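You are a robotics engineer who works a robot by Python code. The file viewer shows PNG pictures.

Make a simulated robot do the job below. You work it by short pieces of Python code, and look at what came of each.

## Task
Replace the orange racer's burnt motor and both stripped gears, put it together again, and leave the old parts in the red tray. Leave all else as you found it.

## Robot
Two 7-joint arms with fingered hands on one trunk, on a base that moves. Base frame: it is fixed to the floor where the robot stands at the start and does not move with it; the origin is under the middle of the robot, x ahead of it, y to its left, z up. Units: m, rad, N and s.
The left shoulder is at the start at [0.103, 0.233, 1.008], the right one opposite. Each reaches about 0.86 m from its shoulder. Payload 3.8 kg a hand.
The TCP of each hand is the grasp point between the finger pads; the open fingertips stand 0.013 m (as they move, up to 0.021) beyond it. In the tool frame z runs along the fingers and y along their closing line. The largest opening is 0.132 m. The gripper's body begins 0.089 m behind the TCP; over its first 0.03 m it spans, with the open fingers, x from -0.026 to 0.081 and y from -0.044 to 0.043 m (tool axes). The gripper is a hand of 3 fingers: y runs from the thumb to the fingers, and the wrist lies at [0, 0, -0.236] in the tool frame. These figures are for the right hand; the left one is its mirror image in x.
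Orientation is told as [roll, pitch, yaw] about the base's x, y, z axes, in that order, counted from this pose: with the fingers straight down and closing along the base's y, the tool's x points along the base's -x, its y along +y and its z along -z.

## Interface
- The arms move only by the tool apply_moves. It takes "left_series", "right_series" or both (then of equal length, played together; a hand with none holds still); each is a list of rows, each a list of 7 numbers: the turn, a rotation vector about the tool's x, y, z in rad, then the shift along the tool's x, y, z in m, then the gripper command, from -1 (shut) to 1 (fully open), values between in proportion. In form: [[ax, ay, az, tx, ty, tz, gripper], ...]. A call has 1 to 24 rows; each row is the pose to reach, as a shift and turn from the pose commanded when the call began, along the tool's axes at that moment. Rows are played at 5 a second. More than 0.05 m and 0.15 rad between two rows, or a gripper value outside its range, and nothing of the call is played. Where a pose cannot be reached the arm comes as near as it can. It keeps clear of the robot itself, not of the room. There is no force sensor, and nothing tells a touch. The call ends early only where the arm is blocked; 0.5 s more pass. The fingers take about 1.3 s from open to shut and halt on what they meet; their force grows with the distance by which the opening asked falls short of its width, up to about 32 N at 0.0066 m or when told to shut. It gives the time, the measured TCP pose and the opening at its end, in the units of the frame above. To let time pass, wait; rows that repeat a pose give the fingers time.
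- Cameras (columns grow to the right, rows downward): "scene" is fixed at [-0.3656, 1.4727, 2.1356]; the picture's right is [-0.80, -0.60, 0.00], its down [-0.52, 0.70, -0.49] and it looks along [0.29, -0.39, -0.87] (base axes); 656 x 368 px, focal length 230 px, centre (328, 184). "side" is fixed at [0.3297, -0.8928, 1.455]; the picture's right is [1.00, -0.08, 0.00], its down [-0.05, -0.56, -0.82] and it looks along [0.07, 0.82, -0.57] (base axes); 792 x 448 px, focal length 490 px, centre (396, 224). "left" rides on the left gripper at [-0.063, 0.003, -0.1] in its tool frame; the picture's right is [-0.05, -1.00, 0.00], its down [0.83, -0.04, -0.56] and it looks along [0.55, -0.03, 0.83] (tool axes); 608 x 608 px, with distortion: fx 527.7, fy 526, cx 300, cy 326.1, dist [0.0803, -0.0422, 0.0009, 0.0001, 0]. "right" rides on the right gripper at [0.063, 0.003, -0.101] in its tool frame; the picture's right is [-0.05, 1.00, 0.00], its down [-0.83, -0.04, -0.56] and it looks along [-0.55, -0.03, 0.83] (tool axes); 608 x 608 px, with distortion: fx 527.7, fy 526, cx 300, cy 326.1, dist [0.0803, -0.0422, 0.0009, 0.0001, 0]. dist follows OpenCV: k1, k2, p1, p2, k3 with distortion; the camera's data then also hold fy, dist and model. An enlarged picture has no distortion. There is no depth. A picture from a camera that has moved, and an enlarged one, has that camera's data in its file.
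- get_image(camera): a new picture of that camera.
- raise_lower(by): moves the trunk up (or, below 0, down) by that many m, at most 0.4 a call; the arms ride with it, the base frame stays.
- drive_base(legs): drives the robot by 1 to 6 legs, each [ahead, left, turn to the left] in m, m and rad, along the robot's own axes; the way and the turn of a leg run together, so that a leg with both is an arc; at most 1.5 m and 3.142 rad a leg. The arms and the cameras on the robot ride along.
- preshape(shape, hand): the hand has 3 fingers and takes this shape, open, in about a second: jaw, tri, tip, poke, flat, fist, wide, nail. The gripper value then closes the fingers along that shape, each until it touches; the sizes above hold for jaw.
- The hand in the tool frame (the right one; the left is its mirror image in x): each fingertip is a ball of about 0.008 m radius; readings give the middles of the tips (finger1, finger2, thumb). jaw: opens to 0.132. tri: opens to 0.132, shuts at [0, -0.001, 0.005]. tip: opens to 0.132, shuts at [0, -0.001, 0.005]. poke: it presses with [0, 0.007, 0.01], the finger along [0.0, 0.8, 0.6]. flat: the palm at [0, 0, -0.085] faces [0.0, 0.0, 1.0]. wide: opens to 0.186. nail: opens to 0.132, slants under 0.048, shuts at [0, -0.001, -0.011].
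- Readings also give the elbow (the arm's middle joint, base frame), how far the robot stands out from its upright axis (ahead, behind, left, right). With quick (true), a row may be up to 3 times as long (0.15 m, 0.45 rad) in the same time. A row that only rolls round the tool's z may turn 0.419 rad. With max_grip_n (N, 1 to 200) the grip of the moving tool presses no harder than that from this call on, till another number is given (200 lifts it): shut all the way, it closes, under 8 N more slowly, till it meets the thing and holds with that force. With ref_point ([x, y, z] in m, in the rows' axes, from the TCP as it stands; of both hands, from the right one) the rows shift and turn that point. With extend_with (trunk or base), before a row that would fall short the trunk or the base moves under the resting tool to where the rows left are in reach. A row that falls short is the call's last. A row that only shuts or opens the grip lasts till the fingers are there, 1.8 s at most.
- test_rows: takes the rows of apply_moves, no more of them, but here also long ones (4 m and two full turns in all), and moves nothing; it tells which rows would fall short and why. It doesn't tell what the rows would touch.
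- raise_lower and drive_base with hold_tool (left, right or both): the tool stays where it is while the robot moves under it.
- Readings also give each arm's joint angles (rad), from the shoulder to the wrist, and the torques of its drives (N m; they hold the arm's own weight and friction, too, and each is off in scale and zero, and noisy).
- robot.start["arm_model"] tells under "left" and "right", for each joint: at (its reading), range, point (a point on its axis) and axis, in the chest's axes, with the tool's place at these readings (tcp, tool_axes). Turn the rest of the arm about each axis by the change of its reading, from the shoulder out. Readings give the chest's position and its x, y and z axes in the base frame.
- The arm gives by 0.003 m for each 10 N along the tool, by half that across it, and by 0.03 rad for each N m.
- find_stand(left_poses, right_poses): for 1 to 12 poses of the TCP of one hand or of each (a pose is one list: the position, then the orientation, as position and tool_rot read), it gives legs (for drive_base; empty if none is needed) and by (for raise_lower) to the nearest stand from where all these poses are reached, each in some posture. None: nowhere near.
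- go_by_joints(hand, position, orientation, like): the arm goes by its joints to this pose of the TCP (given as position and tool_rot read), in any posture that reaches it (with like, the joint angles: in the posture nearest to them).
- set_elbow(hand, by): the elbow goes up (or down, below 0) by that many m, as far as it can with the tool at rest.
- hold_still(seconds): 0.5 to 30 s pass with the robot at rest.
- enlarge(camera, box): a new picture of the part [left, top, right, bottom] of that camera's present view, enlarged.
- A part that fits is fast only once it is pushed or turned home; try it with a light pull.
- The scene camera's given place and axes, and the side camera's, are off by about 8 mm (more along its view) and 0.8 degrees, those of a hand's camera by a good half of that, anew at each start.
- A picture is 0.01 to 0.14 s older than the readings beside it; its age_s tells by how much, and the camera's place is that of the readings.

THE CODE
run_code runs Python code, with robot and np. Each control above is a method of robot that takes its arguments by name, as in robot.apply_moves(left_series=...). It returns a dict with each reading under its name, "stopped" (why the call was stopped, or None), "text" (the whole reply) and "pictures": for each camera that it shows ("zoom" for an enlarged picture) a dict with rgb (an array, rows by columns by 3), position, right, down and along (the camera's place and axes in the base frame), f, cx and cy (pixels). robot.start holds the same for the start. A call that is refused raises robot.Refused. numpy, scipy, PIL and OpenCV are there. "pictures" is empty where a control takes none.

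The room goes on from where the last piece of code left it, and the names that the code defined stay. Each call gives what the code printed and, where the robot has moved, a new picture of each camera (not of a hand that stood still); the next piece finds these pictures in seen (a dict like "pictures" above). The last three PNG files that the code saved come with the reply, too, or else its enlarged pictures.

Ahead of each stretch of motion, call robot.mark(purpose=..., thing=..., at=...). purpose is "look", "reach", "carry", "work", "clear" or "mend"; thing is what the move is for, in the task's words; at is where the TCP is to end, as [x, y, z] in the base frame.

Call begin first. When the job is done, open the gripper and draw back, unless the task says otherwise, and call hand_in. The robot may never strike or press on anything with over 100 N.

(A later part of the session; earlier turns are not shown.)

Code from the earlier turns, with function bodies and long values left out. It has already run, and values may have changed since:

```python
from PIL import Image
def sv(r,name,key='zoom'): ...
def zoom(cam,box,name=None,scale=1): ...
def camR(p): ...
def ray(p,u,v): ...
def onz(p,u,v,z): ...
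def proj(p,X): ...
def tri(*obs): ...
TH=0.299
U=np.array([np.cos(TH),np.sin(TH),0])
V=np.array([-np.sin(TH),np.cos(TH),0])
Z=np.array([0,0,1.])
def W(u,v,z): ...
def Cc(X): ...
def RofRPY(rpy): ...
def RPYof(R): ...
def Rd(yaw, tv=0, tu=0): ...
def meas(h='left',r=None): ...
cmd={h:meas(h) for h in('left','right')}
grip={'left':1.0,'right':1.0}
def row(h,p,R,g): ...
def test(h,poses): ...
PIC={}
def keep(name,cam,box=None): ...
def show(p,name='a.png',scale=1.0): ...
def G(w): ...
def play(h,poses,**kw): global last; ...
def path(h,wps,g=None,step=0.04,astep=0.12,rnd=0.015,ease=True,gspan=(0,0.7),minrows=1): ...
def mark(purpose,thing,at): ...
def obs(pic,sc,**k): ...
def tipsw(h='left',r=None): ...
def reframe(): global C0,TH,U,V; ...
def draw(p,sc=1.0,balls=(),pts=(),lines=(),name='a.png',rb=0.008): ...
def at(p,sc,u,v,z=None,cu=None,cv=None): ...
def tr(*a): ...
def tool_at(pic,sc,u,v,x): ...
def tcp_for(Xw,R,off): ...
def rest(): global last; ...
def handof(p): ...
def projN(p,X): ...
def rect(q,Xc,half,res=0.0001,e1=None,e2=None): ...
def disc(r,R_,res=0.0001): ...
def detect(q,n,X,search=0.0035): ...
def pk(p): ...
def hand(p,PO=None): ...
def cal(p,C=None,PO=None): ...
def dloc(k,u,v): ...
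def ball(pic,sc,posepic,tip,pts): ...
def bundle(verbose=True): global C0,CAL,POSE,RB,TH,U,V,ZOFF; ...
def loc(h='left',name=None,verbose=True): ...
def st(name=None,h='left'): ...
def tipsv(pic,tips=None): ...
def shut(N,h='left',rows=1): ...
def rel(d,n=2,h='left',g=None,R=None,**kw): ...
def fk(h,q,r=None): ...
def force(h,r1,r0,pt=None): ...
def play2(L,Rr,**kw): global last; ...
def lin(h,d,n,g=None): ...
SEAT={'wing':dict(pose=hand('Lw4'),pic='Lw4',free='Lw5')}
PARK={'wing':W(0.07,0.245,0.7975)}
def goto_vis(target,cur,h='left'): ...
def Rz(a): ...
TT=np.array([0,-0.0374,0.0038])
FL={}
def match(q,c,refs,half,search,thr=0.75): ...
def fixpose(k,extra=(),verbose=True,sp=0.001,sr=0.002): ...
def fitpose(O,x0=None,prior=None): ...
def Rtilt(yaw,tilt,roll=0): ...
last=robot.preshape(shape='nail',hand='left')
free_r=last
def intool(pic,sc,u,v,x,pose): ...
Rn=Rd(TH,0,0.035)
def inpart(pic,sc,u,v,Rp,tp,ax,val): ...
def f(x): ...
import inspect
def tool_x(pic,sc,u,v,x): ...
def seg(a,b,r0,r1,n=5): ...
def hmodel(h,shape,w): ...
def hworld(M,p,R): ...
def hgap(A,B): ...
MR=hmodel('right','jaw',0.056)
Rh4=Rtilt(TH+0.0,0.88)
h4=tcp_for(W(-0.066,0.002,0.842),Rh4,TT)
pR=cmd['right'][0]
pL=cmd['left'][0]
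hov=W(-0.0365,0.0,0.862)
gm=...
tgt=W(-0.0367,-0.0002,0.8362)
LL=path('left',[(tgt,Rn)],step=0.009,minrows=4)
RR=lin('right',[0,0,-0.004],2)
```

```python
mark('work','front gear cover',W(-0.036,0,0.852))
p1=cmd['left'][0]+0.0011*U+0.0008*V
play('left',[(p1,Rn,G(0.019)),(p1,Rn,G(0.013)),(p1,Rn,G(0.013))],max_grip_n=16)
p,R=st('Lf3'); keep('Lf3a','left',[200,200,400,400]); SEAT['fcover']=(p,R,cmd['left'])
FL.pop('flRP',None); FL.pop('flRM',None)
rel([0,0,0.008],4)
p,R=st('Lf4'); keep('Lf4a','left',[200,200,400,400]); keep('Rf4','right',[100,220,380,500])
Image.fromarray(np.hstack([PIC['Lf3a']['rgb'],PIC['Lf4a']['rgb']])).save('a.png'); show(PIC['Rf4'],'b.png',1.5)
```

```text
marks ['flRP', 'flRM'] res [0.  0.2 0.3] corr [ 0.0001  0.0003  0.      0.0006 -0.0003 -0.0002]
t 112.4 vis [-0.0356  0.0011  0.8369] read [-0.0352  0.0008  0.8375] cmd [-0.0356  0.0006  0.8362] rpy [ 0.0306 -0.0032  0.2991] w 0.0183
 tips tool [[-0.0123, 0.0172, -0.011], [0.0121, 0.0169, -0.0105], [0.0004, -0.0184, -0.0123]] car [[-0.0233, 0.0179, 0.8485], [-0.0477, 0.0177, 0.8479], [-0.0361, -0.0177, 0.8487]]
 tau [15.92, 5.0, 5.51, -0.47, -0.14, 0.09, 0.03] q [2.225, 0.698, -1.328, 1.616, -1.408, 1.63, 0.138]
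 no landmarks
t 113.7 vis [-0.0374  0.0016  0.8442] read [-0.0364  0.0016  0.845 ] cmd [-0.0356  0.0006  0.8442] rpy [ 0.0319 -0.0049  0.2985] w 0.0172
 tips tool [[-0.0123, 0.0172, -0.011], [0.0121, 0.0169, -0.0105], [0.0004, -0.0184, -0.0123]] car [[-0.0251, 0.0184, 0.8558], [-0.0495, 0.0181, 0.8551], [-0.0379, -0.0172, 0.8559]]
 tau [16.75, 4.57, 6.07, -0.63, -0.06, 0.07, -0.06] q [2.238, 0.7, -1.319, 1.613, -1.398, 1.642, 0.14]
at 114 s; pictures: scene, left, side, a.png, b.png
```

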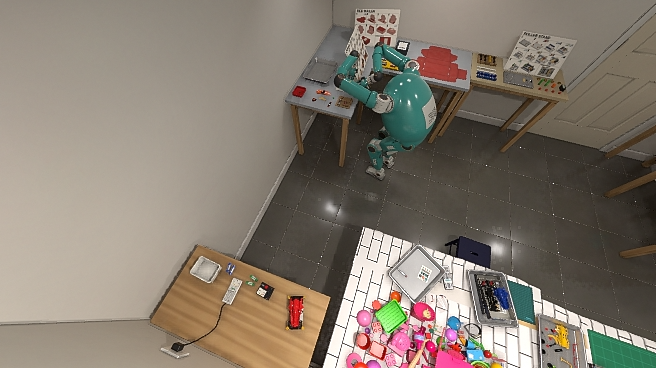

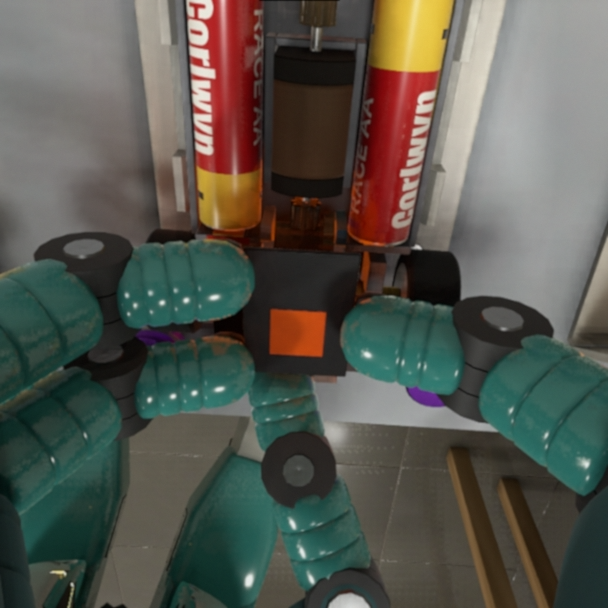

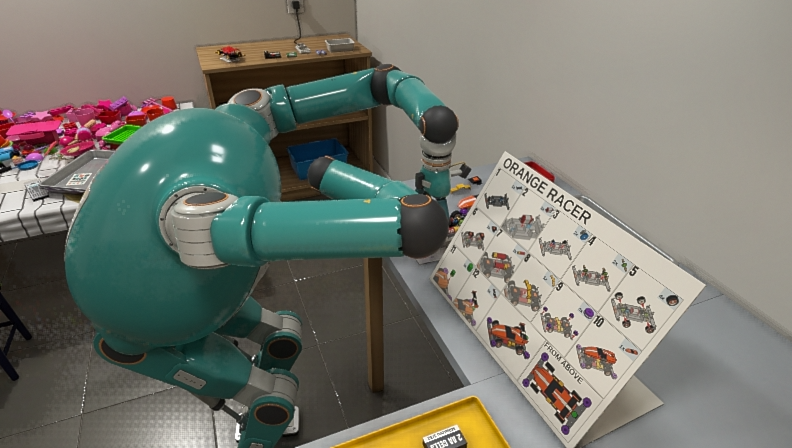

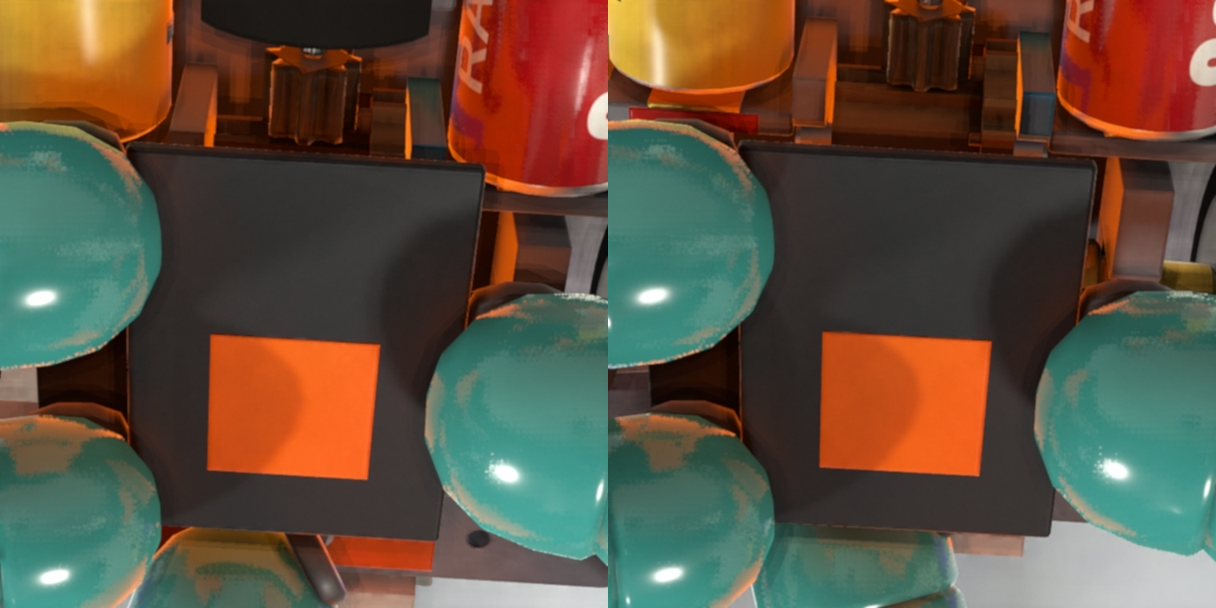

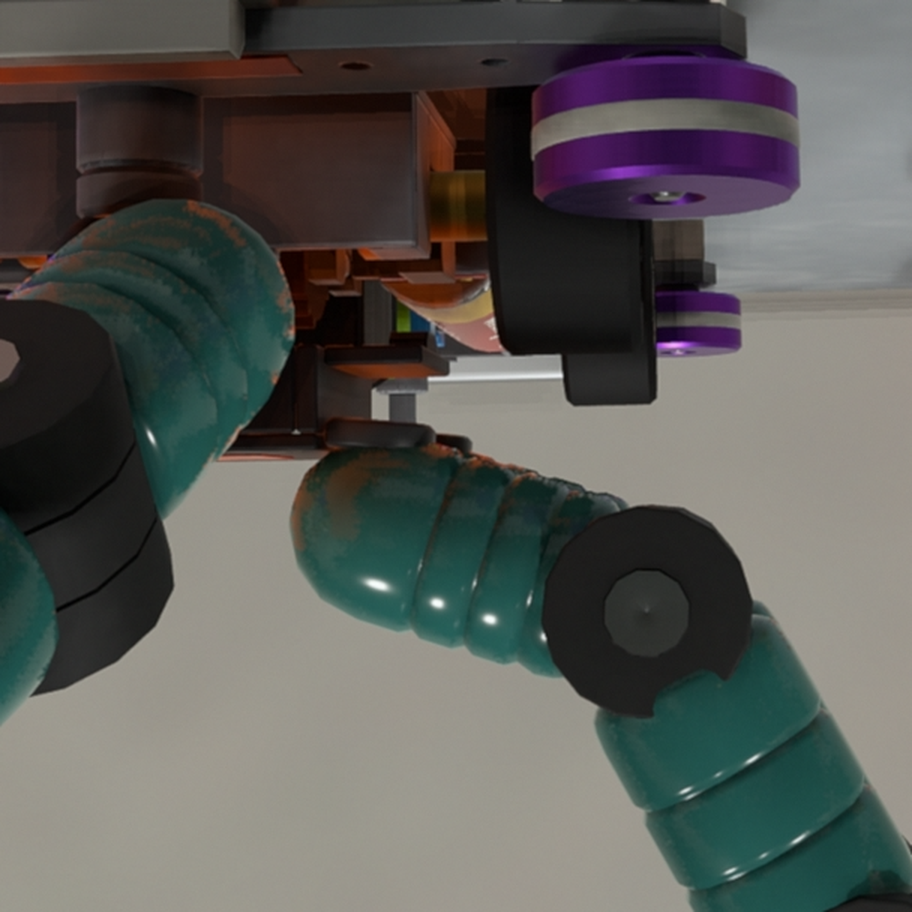

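```python
keep('Sc10','scene',[290,55,370,115]); show(PIC['Sc10'],'a.png',1.5)
draw('R1',1.5,pts=[W(0.125,0.04,0.781),W(0.145,0.04,0.781),W(0.105,0.04,0.781),W(0.125,-0.01,0.781),W(0.125,0.09,0.781)],name='b.png')
draw('L1',1.5,pts=[W(0.125,0.04,0.781),W(0.145,0.04,0.781),W(0.105,0.04,0.781),W(0.125,-0.01,0.781),W(0.125,0.09,0.781)],name='c.png')
```

```text
at 114 s; pictures: a.png, b.png, c.png
```

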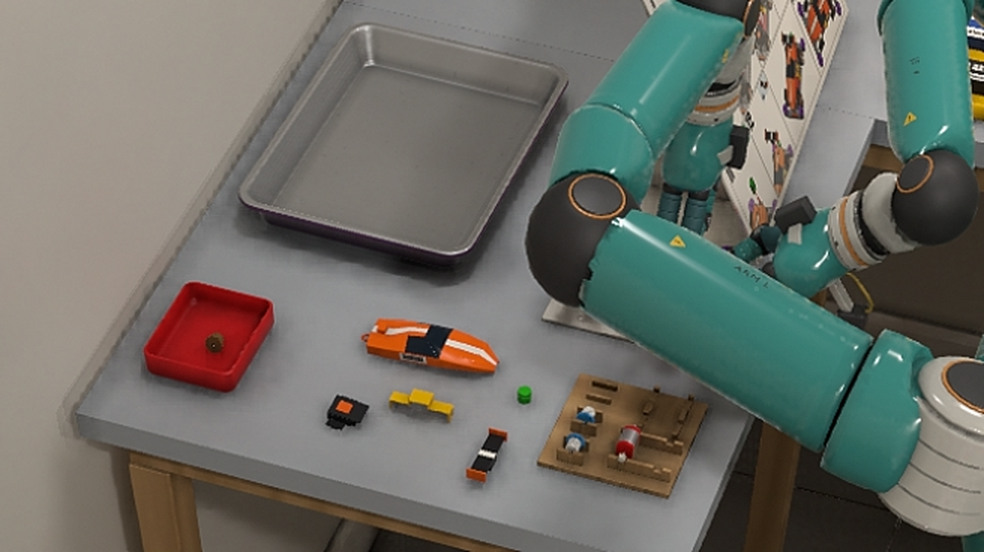

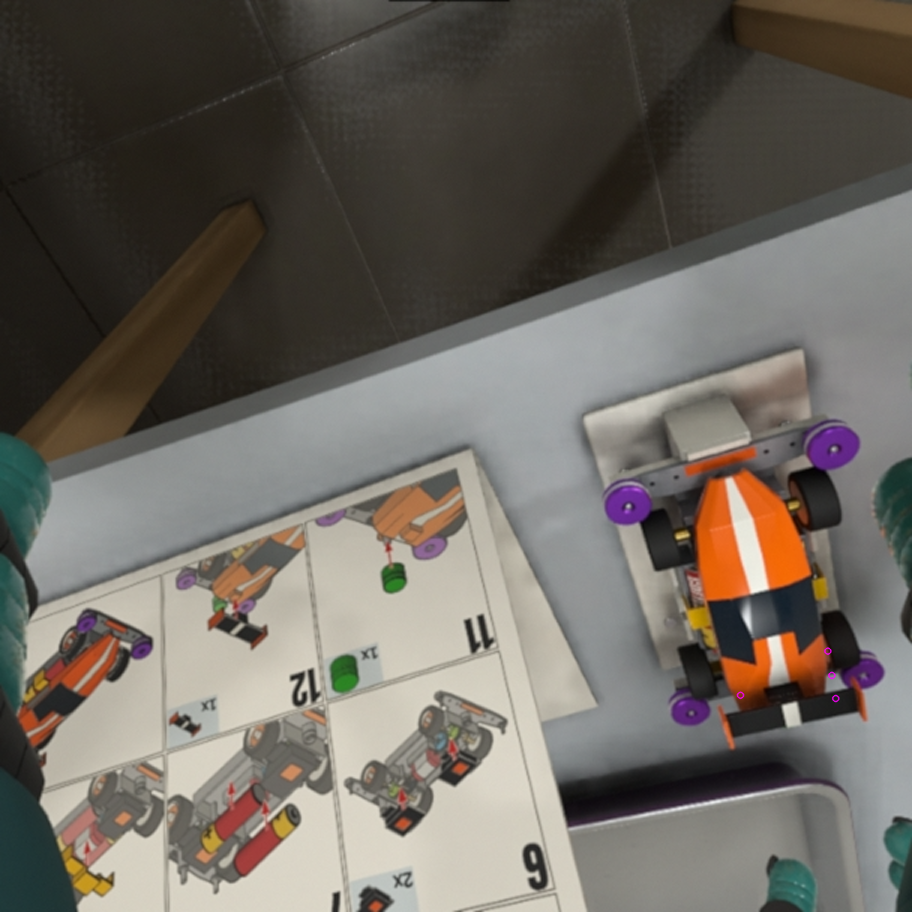

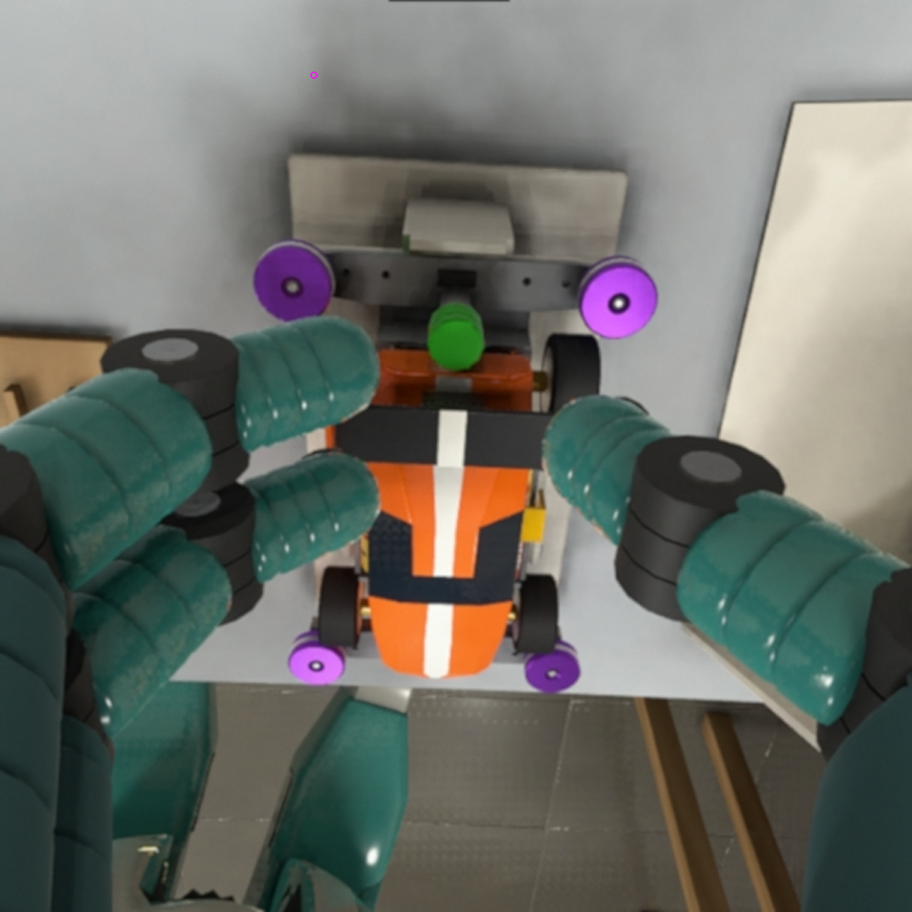

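```python
pk=W(0.122,0.047,0.7848)
mark('carry','front gear cover',pk)
p0=cmd['left'][0]
play('left',path('left',[(p0+0.022*Z,None),(W(0.05,0.03,0.872),None),(pk+0.075*Z,None),(pk+0.006*Z,None)],rnd=0.014,step=0.035)+[(pk+0.002*Z,Rn,grip['left']),(pk,Rn,grip['left'])])
keep('Lf5','left'); keep('Lf5a','left',[200,200,400,400]); print(last['left_grip_width'],Cc(meas('left')[0]))
PARK['fcover']=(pk,Rn)
mark('clear','front gear cover',pk)
play('left',[(pk,Rn,G(0.0235))]*2)
keep('Lf6a','left',[200,200,400,400]); print(last['left_grip_width'],Cc(meas('left')[0]))
Image.fromarray(np.hstack([PIC['Lf5a']['rgb'],PIC['Lf6a']['rgb']])).save('a.png')
keep('Rf6','right',[60,220,380,440]); show(PIC['Rf6'],'b.png',1.5)
```

```text
0.0171 [0.1225 0.0464 0.7847]
0.022 [0.1223 0.0464 0.7846]
at 117 s; pictures: scene, left, side, a.png, b.png
```

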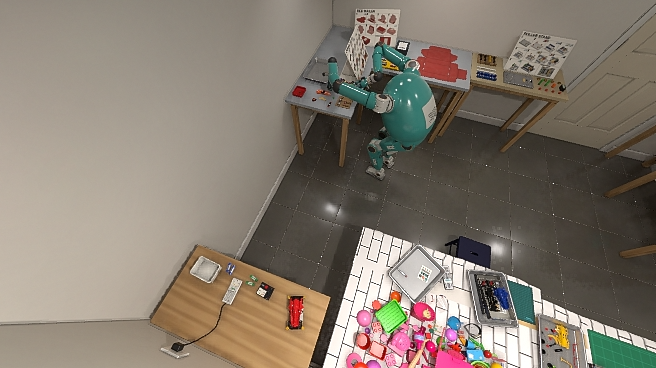

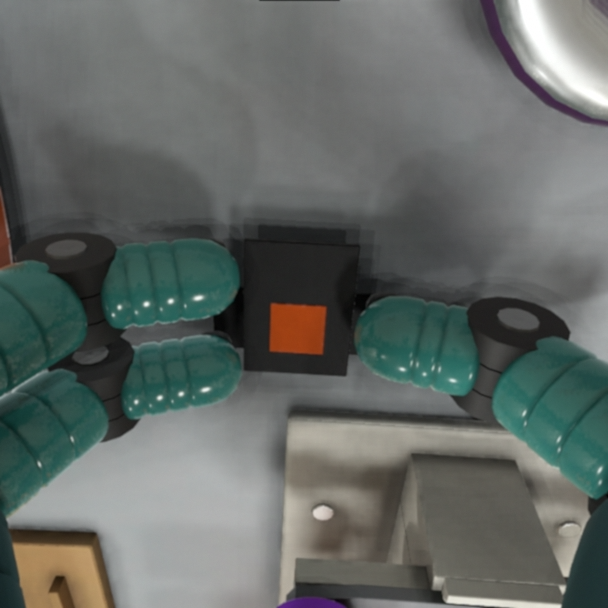

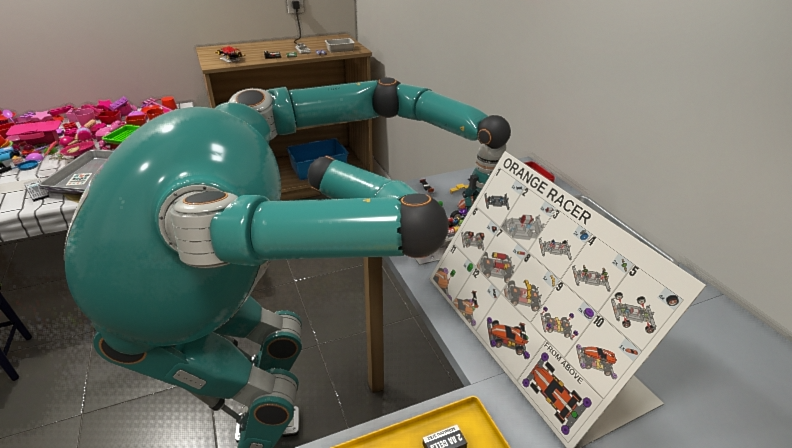

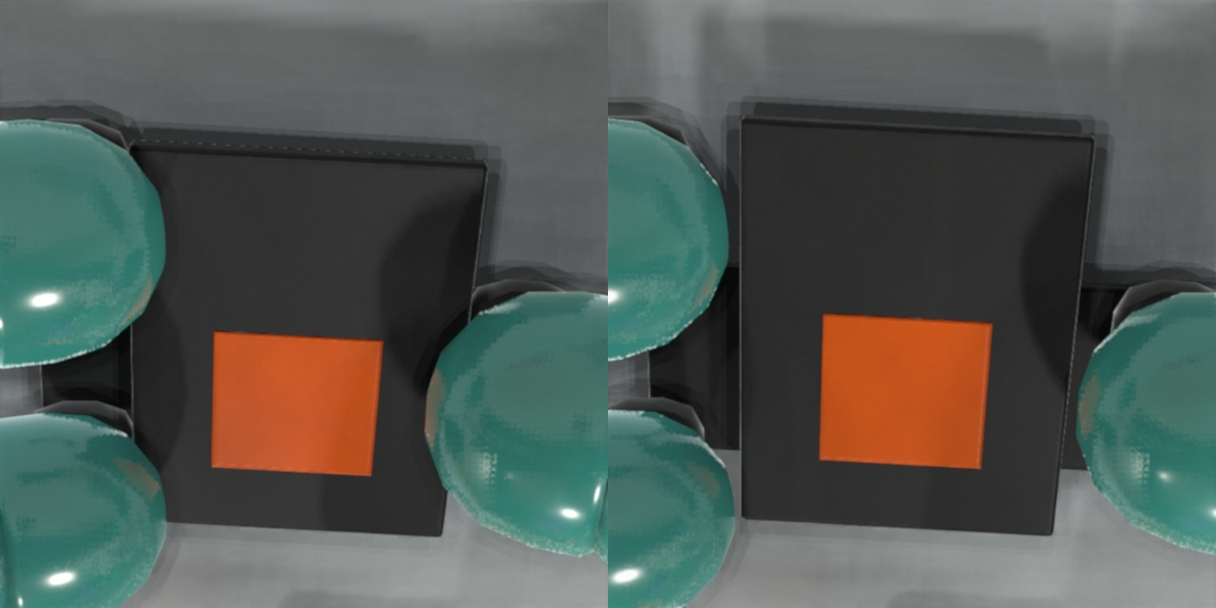

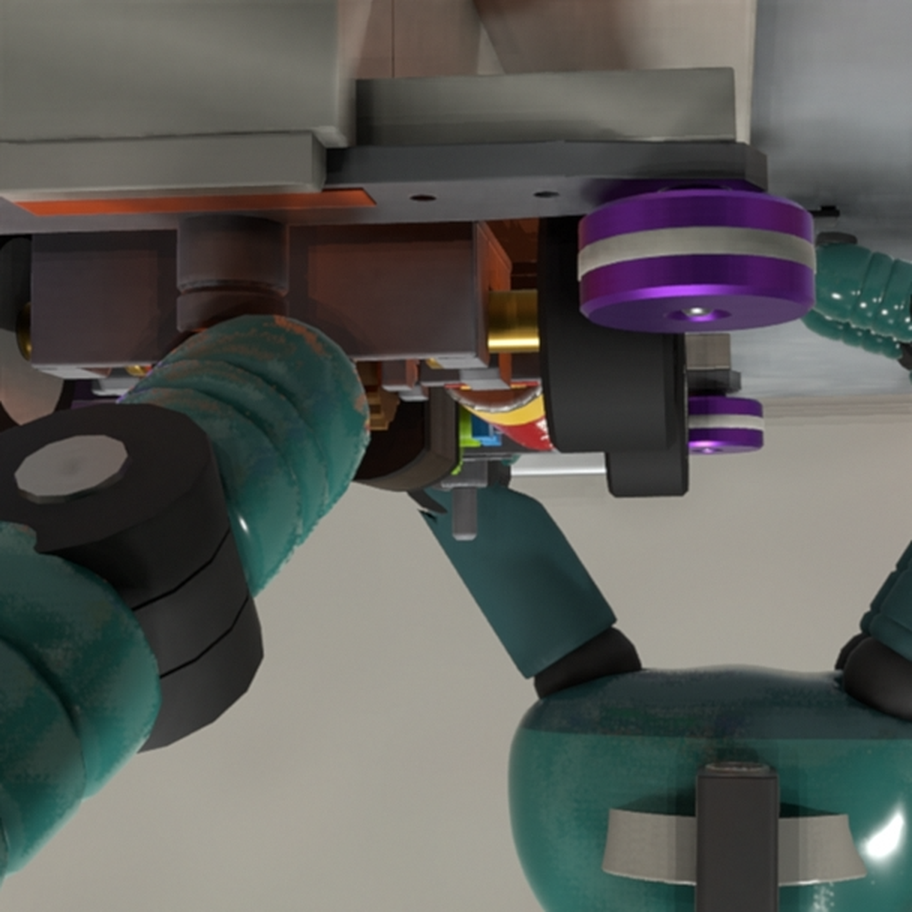

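```python
Rm=Rd(TH+0.40,0.32,0); GOm=np.array([-0.006,0.0005,-0.0113])
pg=tcp_for(W(-0.0278,-0.0003,0.8444),Rm,GOm)
B=hworld(MR,*meas('right'))
print(hgap(hworld(hmodel('left','nail',0.0145),pg,Rm),B),hgap(hworld(hmodel('left','nail',0.006),pg,Rm),B))
p0=cmd['left'][0]
LL=path('left',[(p0+0.07*Z+0.003*U,Rn),(W(0.05,0.025,0.875),Rd(TH+0.25,0.2)),(pg+0.028*Z+0.008*U,Rm),(pg+0.014*Z,Rm)],g=G(0.0145),gspan=(0.3,0.8),rnd=0.016,step=0.038)
tt=test('left',[x[:2] for x in LL]+[(pg,Rm)]); print(tt[:200])
if tt.startswith('every'):
    mark('reach','stripped front gear',pg)
    play('left',LL)
    p,R=st('Lh5'); print('mid',Cc(p+R@GOm)); keep('Lh5a','left',[200,220,420,440]); show(PIC['Lh5a'],'a.png',1.5)
    keep('Rh5','right',[100,220,380,500]); show(PIC['Rh5'],'b.png',1.5)
```

```text
(0.0014, 0, 26) (0.0016, 1, 26)
every row is in reach
left fingertips at the last pose, as now bent (base frame): [[0.493, 0.009, 0.845], [0.475, -0.007, 0.851], [0.51, -0.03, 0.844]]
Traceback (most recent call last):
  File "code95", line 12, in <module>
    p,R=st('Lh5'); print('mid',Cc(p+R@GOm)); keep('Lh5a','left',[200,220,420,440]); show(PIC['Lh5a'],'a.png',1.5)
        ~~^^^^^^^
  File "code26", line 26, in st
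    p,R=loc(h,name); tips=np.array(last[h+'_fingertips'])
        ~~~^^^^^^^^
  File "code26", line 22, in loc
    NP[0]+=1; name=name or '%s#%d'%(h,NP[0]); keep(name,h); fixpose(name,verbose=verbose); PIC[name]['tips']=last[h+'_fingertips']; PIC[name]['cmd']=cmd[h]
                                                            ~~~~~~~^^^^^^^^^^^^^^^^^^^^^^
  File "code44", line 16, in fixpose
    p=PIC[k]; key=pk(p); POSE.pop(key,None); O=[]
                  ~~^^^
TypeError: 'numpy.ndarray' object is not callable
at 120 s; pictures: scene, left, side
```

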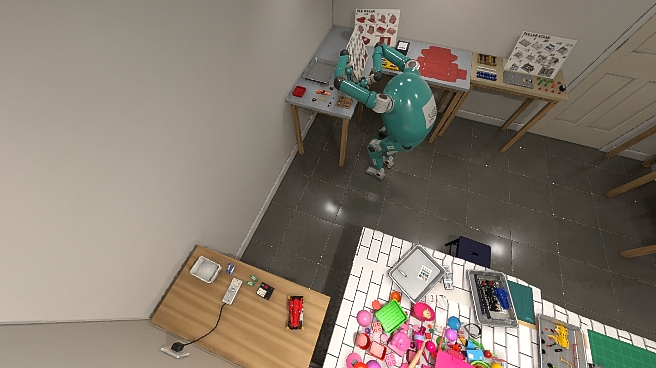

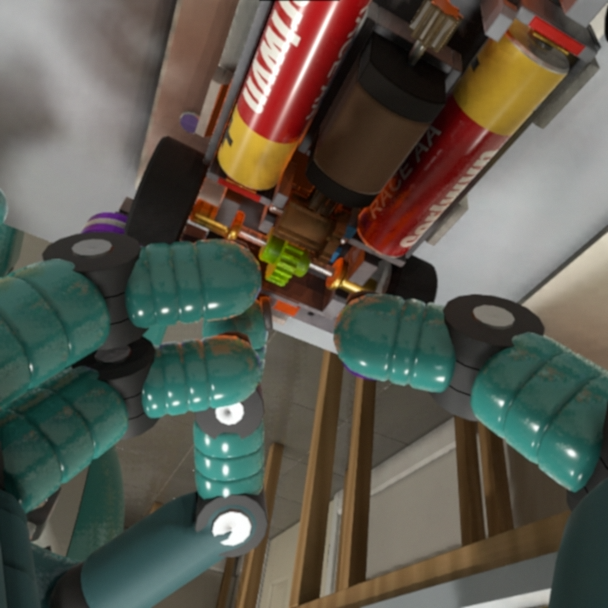

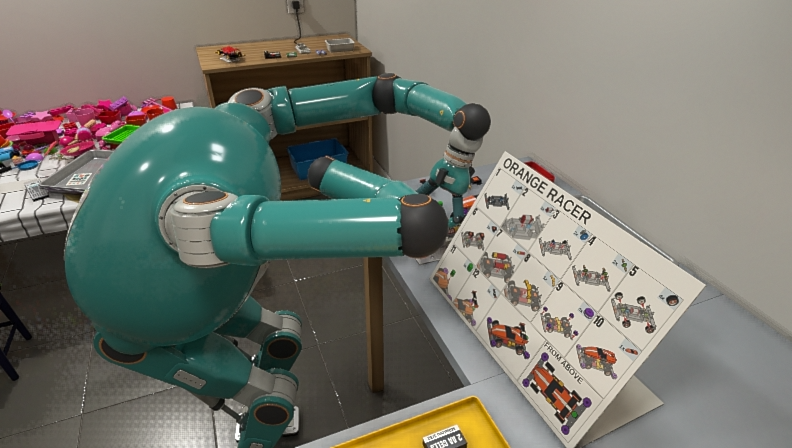

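```python
import linecache
def pk(p): return (p['cam'],)+tuple(np.round(np.r_[p['position'],p['along']],4))
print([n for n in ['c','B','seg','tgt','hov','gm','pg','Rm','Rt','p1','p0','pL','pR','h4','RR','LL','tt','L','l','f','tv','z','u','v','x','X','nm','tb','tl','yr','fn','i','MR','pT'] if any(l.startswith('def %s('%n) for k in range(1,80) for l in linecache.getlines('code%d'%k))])
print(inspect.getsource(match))
p,R=st('Lh5'); print('mid',Cc(p+R@GOm)); keep('Lh5a','left',[200,130,420,350]); 
gp=[W(-0.0285,s*0.0087,0.834) for s in (1,-1)]+[W(u,s*v,0.834) for u in(-0.0227,-0.0345) for v in (0.0074,0.0099) for s in (1,-1)]
draw('Lh5a',1.5,pts=gp,name='a.png')
keep('Lh5b','left',[290,0,590,300]); show(PIC['Lh5b'],'b.png',1.5)
keep('Rh5','right',[100,220,380,500]); show(PIC['Rh5'],'c.png',1.5)
```

```text
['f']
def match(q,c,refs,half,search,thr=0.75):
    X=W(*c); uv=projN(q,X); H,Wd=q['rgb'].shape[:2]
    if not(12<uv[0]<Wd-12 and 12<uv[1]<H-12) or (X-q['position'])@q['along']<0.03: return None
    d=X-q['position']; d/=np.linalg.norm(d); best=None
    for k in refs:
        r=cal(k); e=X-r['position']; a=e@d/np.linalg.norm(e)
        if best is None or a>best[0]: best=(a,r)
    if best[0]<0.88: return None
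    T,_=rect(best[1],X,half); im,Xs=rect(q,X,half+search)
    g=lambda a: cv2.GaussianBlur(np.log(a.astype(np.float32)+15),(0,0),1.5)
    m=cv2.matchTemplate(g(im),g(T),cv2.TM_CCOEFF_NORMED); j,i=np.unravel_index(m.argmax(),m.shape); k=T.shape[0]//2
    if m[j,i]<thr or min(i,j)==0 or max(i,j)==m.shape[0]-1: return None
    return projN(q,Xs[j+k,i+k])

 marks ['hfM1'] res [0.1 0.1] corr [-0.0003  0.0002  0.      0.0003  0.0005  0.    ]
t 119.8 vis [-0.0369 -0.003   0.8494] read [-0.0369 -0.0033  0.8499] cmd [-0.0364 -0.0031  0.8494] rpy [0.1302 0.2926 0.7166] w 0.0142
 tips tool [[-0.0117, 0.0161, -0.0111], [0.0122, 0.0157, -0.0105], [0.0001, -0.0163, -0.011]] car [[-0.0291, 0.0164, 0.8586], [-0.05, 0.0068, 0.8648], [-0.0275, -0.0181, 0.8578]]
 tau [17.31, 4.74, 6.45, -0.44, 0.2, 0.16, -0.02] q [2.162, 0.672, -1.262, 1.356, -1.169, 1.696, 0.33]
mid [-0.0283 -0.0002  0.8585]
at 120 s; pictures: a.png, b.png, c.png
```

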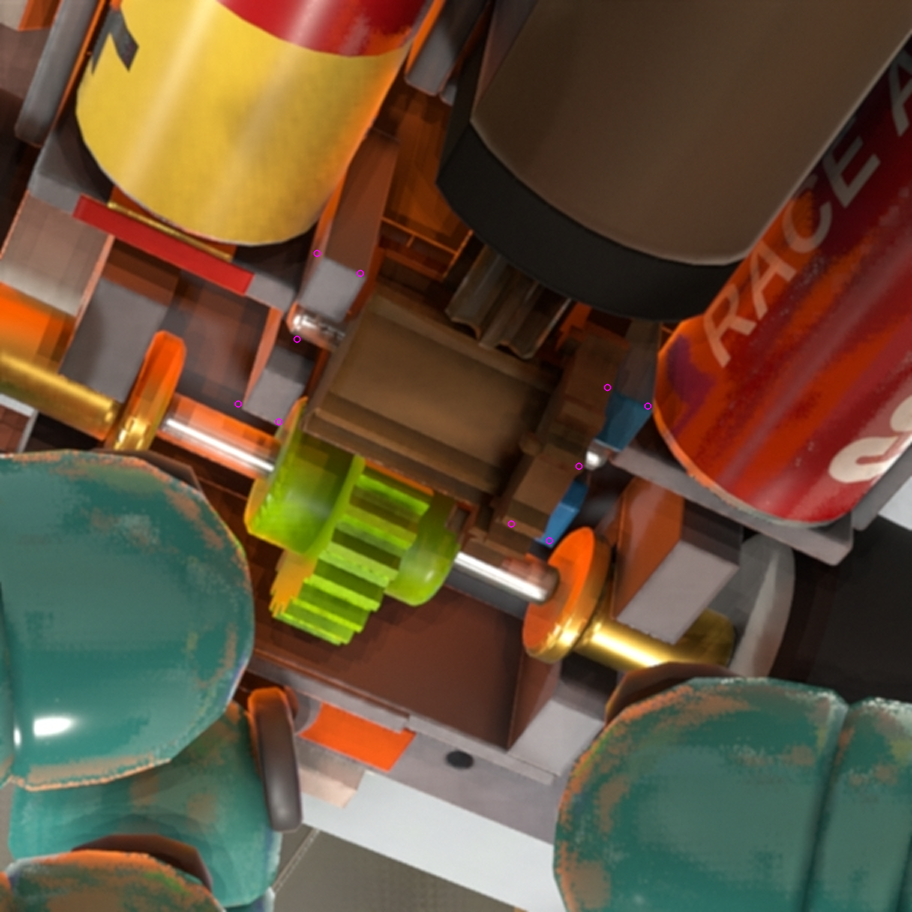

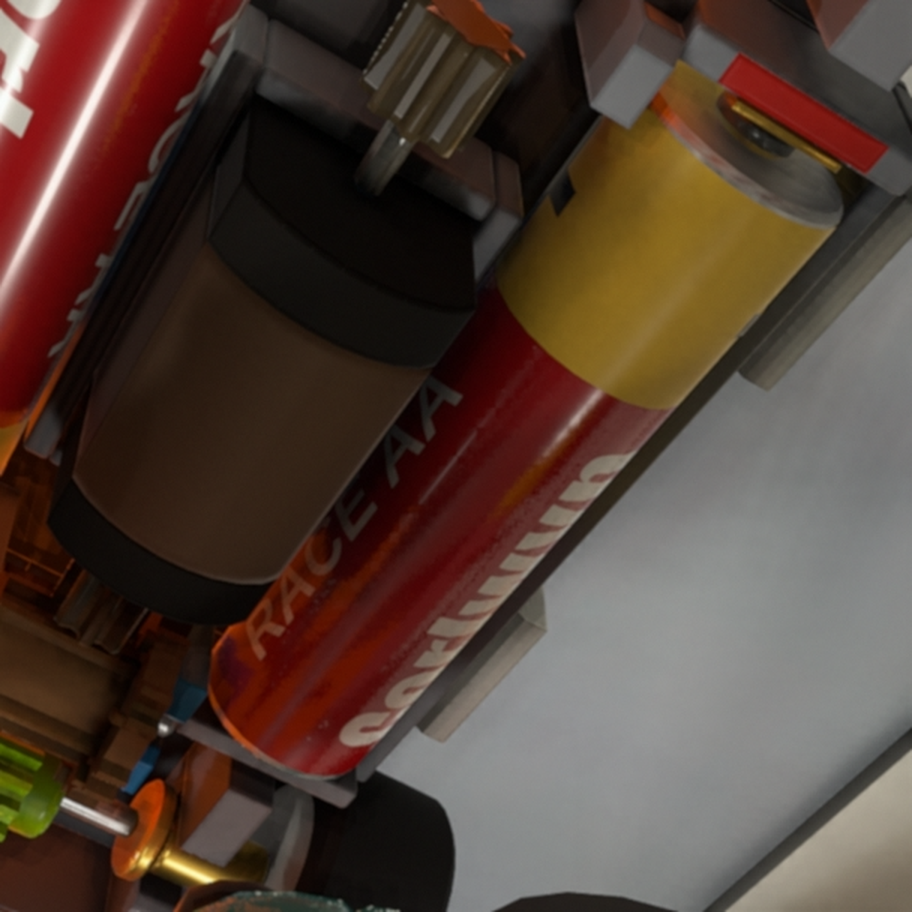

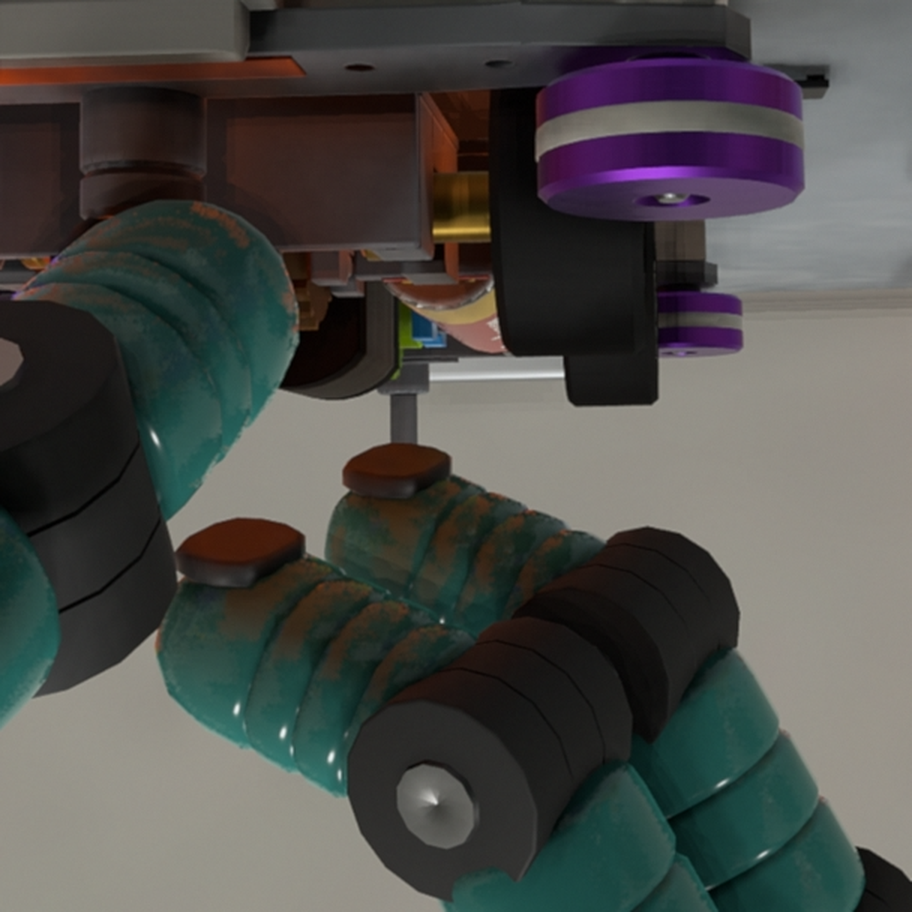

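```python
Rm=Rd(TH+0.40,0.32,-0.03)
pg=tcp_for(W(-0.0274,0.0004,0.8436),Rm,GOm)
mark('reach','stripped front gear',pg)
play('left',path('left',[(pg,Rm)],step=0.006,minrows=3))
p,R=st('Lh6'); print('mid',Cc(p+R@GOm)); keep('Lh6a','left',[200,200,420,420]); keep('Rh6','right',[100,220,380,500])
print('right thumb',Cc(meas('right')[0]+meas('right')[1]@np.array(last['right_fingertips'][2])),force('right',last,free_r))
draw('Lh6a',1.5,pts=gp,name='a.png'); show(PIC['Rh6'],'b.png',1.5)
```

```text
marks ['fM', 'hfM2'] res [0.2 0.2 0.3] corr [-0.0005  0.0004  0.      0.0007  0.0008 -0.0003]
t 121.0 vis [-0.0365 -0.0029  0.8358] read [-0.0347 -0.0031  0.8363] cmd [-0.036  -0.0027  0.8346] rpy [0.1013 0.3015 0.7161] w 0.0143
 tips tool [[-0.0117, 0.0161, -0.0111], [0.0122, 0.0157, -0.0105], [-0.001, -0.0155, -0.0117]] car [[-0.0288, 0.0168, 0.8444], [-0.0497, 0.0072, 0.8509], [-0.0262, -0.0165, 0.8451]]
 tau [16.17, 4.83, 5.26, -0.22, -0.08, 0.03, -0.02] q [2.131, 0.689, -1.26, 1.393, -1.19, 1.649, 0.332]
mid [-0.0279  0.0002  0.8448]
right thumb [-0.0624  0.0057  0.8406] [ -5.6  -2.2 -14.7]
at 121 s; pictures: scene, left, side, a.png, b.png
```

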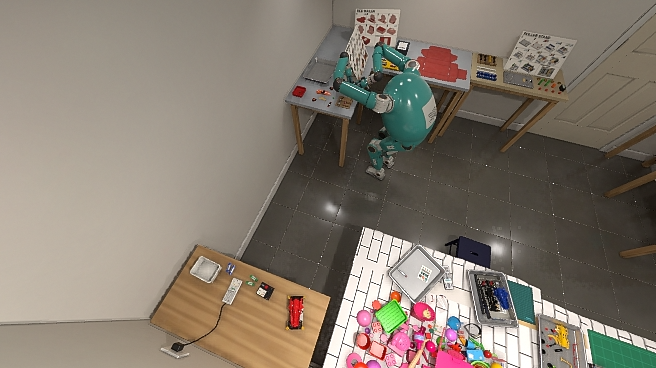

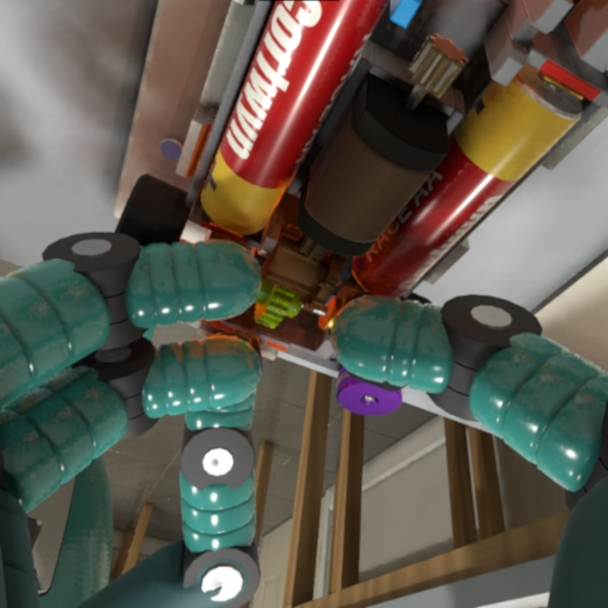

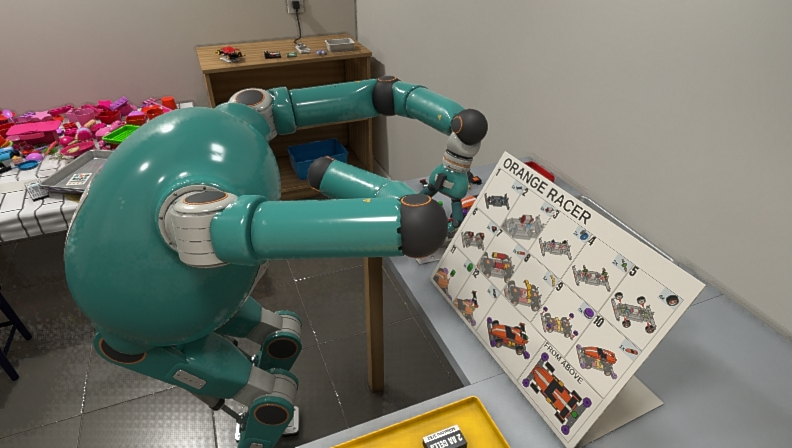

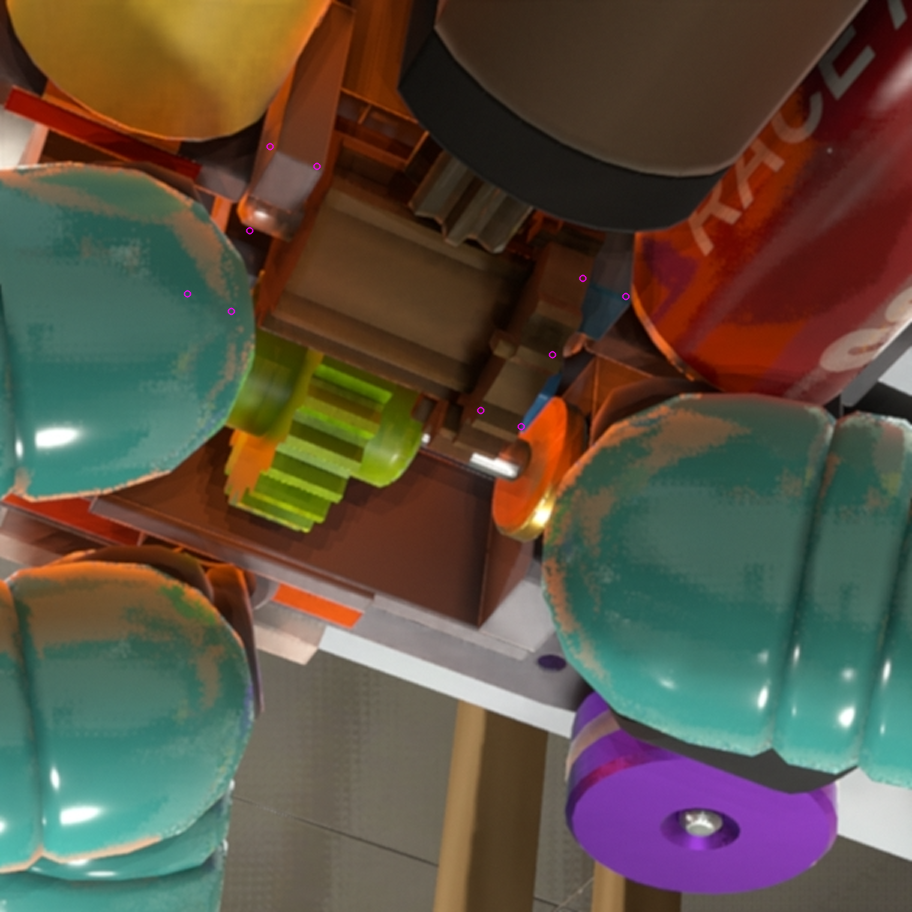

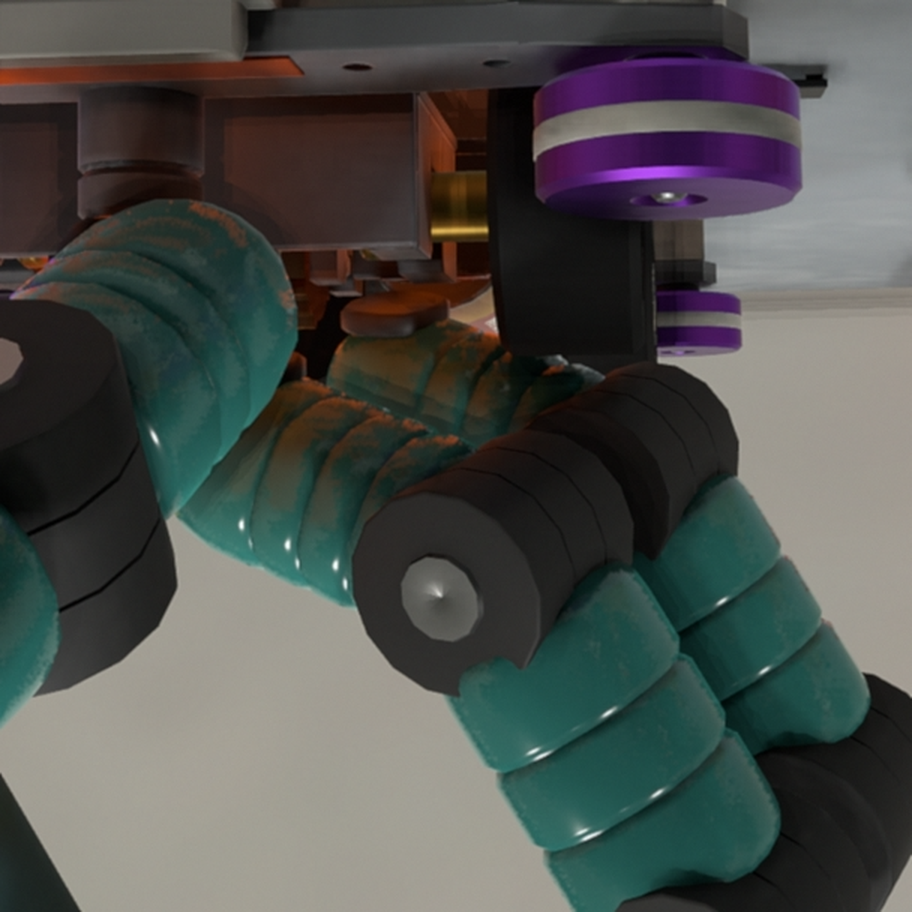

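```python
mark('work','stripped front gear',pg+0.015*Z)
play('left',[(pg,Rm,G(0.008)),(pg,Rm,G(0.003)),(pg,Rm,G(0.003))],max_grip_n=8)
p,R=st('Lh7'); print('mid',Cc(p+R@GOm)); keep('Lh7a','left',[200,200,420,420]); keep('Rh7','right',[100,220,380,500])
SEAT['fgear']=(p,R,cmd['left'])
w=last['left_grip_width']
if 0.005<w<0.0105:
    rel([0,0,0.009],4)
    p,R=st('Lh8'); print('mid',Cc(p+R@GOm)); keep('Lh8a','left',[200,200,420,420]); keep('Rh8','right',[100,220,380,500])
    Image.fromarray(np.hstack([PIC['Lh7a']['rgb'],PIC['Lh8a']['rgb']])).save('a.png'); Image.fromarray(np.hstack([PIC['Rh7']['rgb'],PIC['Rh8']['rgb']])).save('b.png')
else:
    show(PIC['Lh7a'],'a.png',1.5); show(PIC['Rh7'],'b.png',1.5)
```

```text
marks ['fM'] res [0.1 0.1] corr [-0.0004  0.0004 -0.      0.0007  0.0007 -0.0002]
t 122.2 vis [-0.0366 -0.0029  0.8353] read [-0.0347 -0.003   0.836 ] cmd [-0.036  -0.0027  0.8346] rpy [0.1032 0.3013 0.7167] w 0.0077
 tips tool [[-0.0123, 0.0133, -0.0103], [0.0122, 0.0084, -0.0126], [-0.0004, -0.0129, -0.0126]] car [[-0.0276, 0.0144, 0.8428], [-0.0464, 0.0005, 0.8517], [-0.0275, -0.0143, 0.8459]]
 tau [17.01, 5.14, 5.58, -0.02, 0.07, 0.03, -0.09] q [2.131, 0.689, -1.26, 1.391, -1.19, 1.651, 0.332]
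mid [-0.028   0.0002  0.8443]
 no landmarks
t 123.3 vis [-0.0349 -0.0022  0.8435] read [-0.0354 -0.0024  0.843 ] cmd [-0.036  -0.0027  0.8436] rpy [0.1023 0.3018 0.7173] w 0.0021
 tips tool [[-0.012, 0.0096, -0.0103], [0.0119, 0.009, -0.0112], [0.0001, -0.0095, -0.0124]] car [[-0.0248, 0.0116, 0.8506], [-0.0452, 0.0018, 0.8585], [-0.0276, -0.0107, 0.8544]]
 tau [17.43, 4.55, 6.74, 0.09, 0.27, 0.05, -0.01] q [2.143, 0.691, -1.253, 1.388, -1.18, 1.663, 0.333]
mid [-0.0264  0.0009  0.8525]
at 123 s; pictures: scene, left, side, a.png, b.png
```

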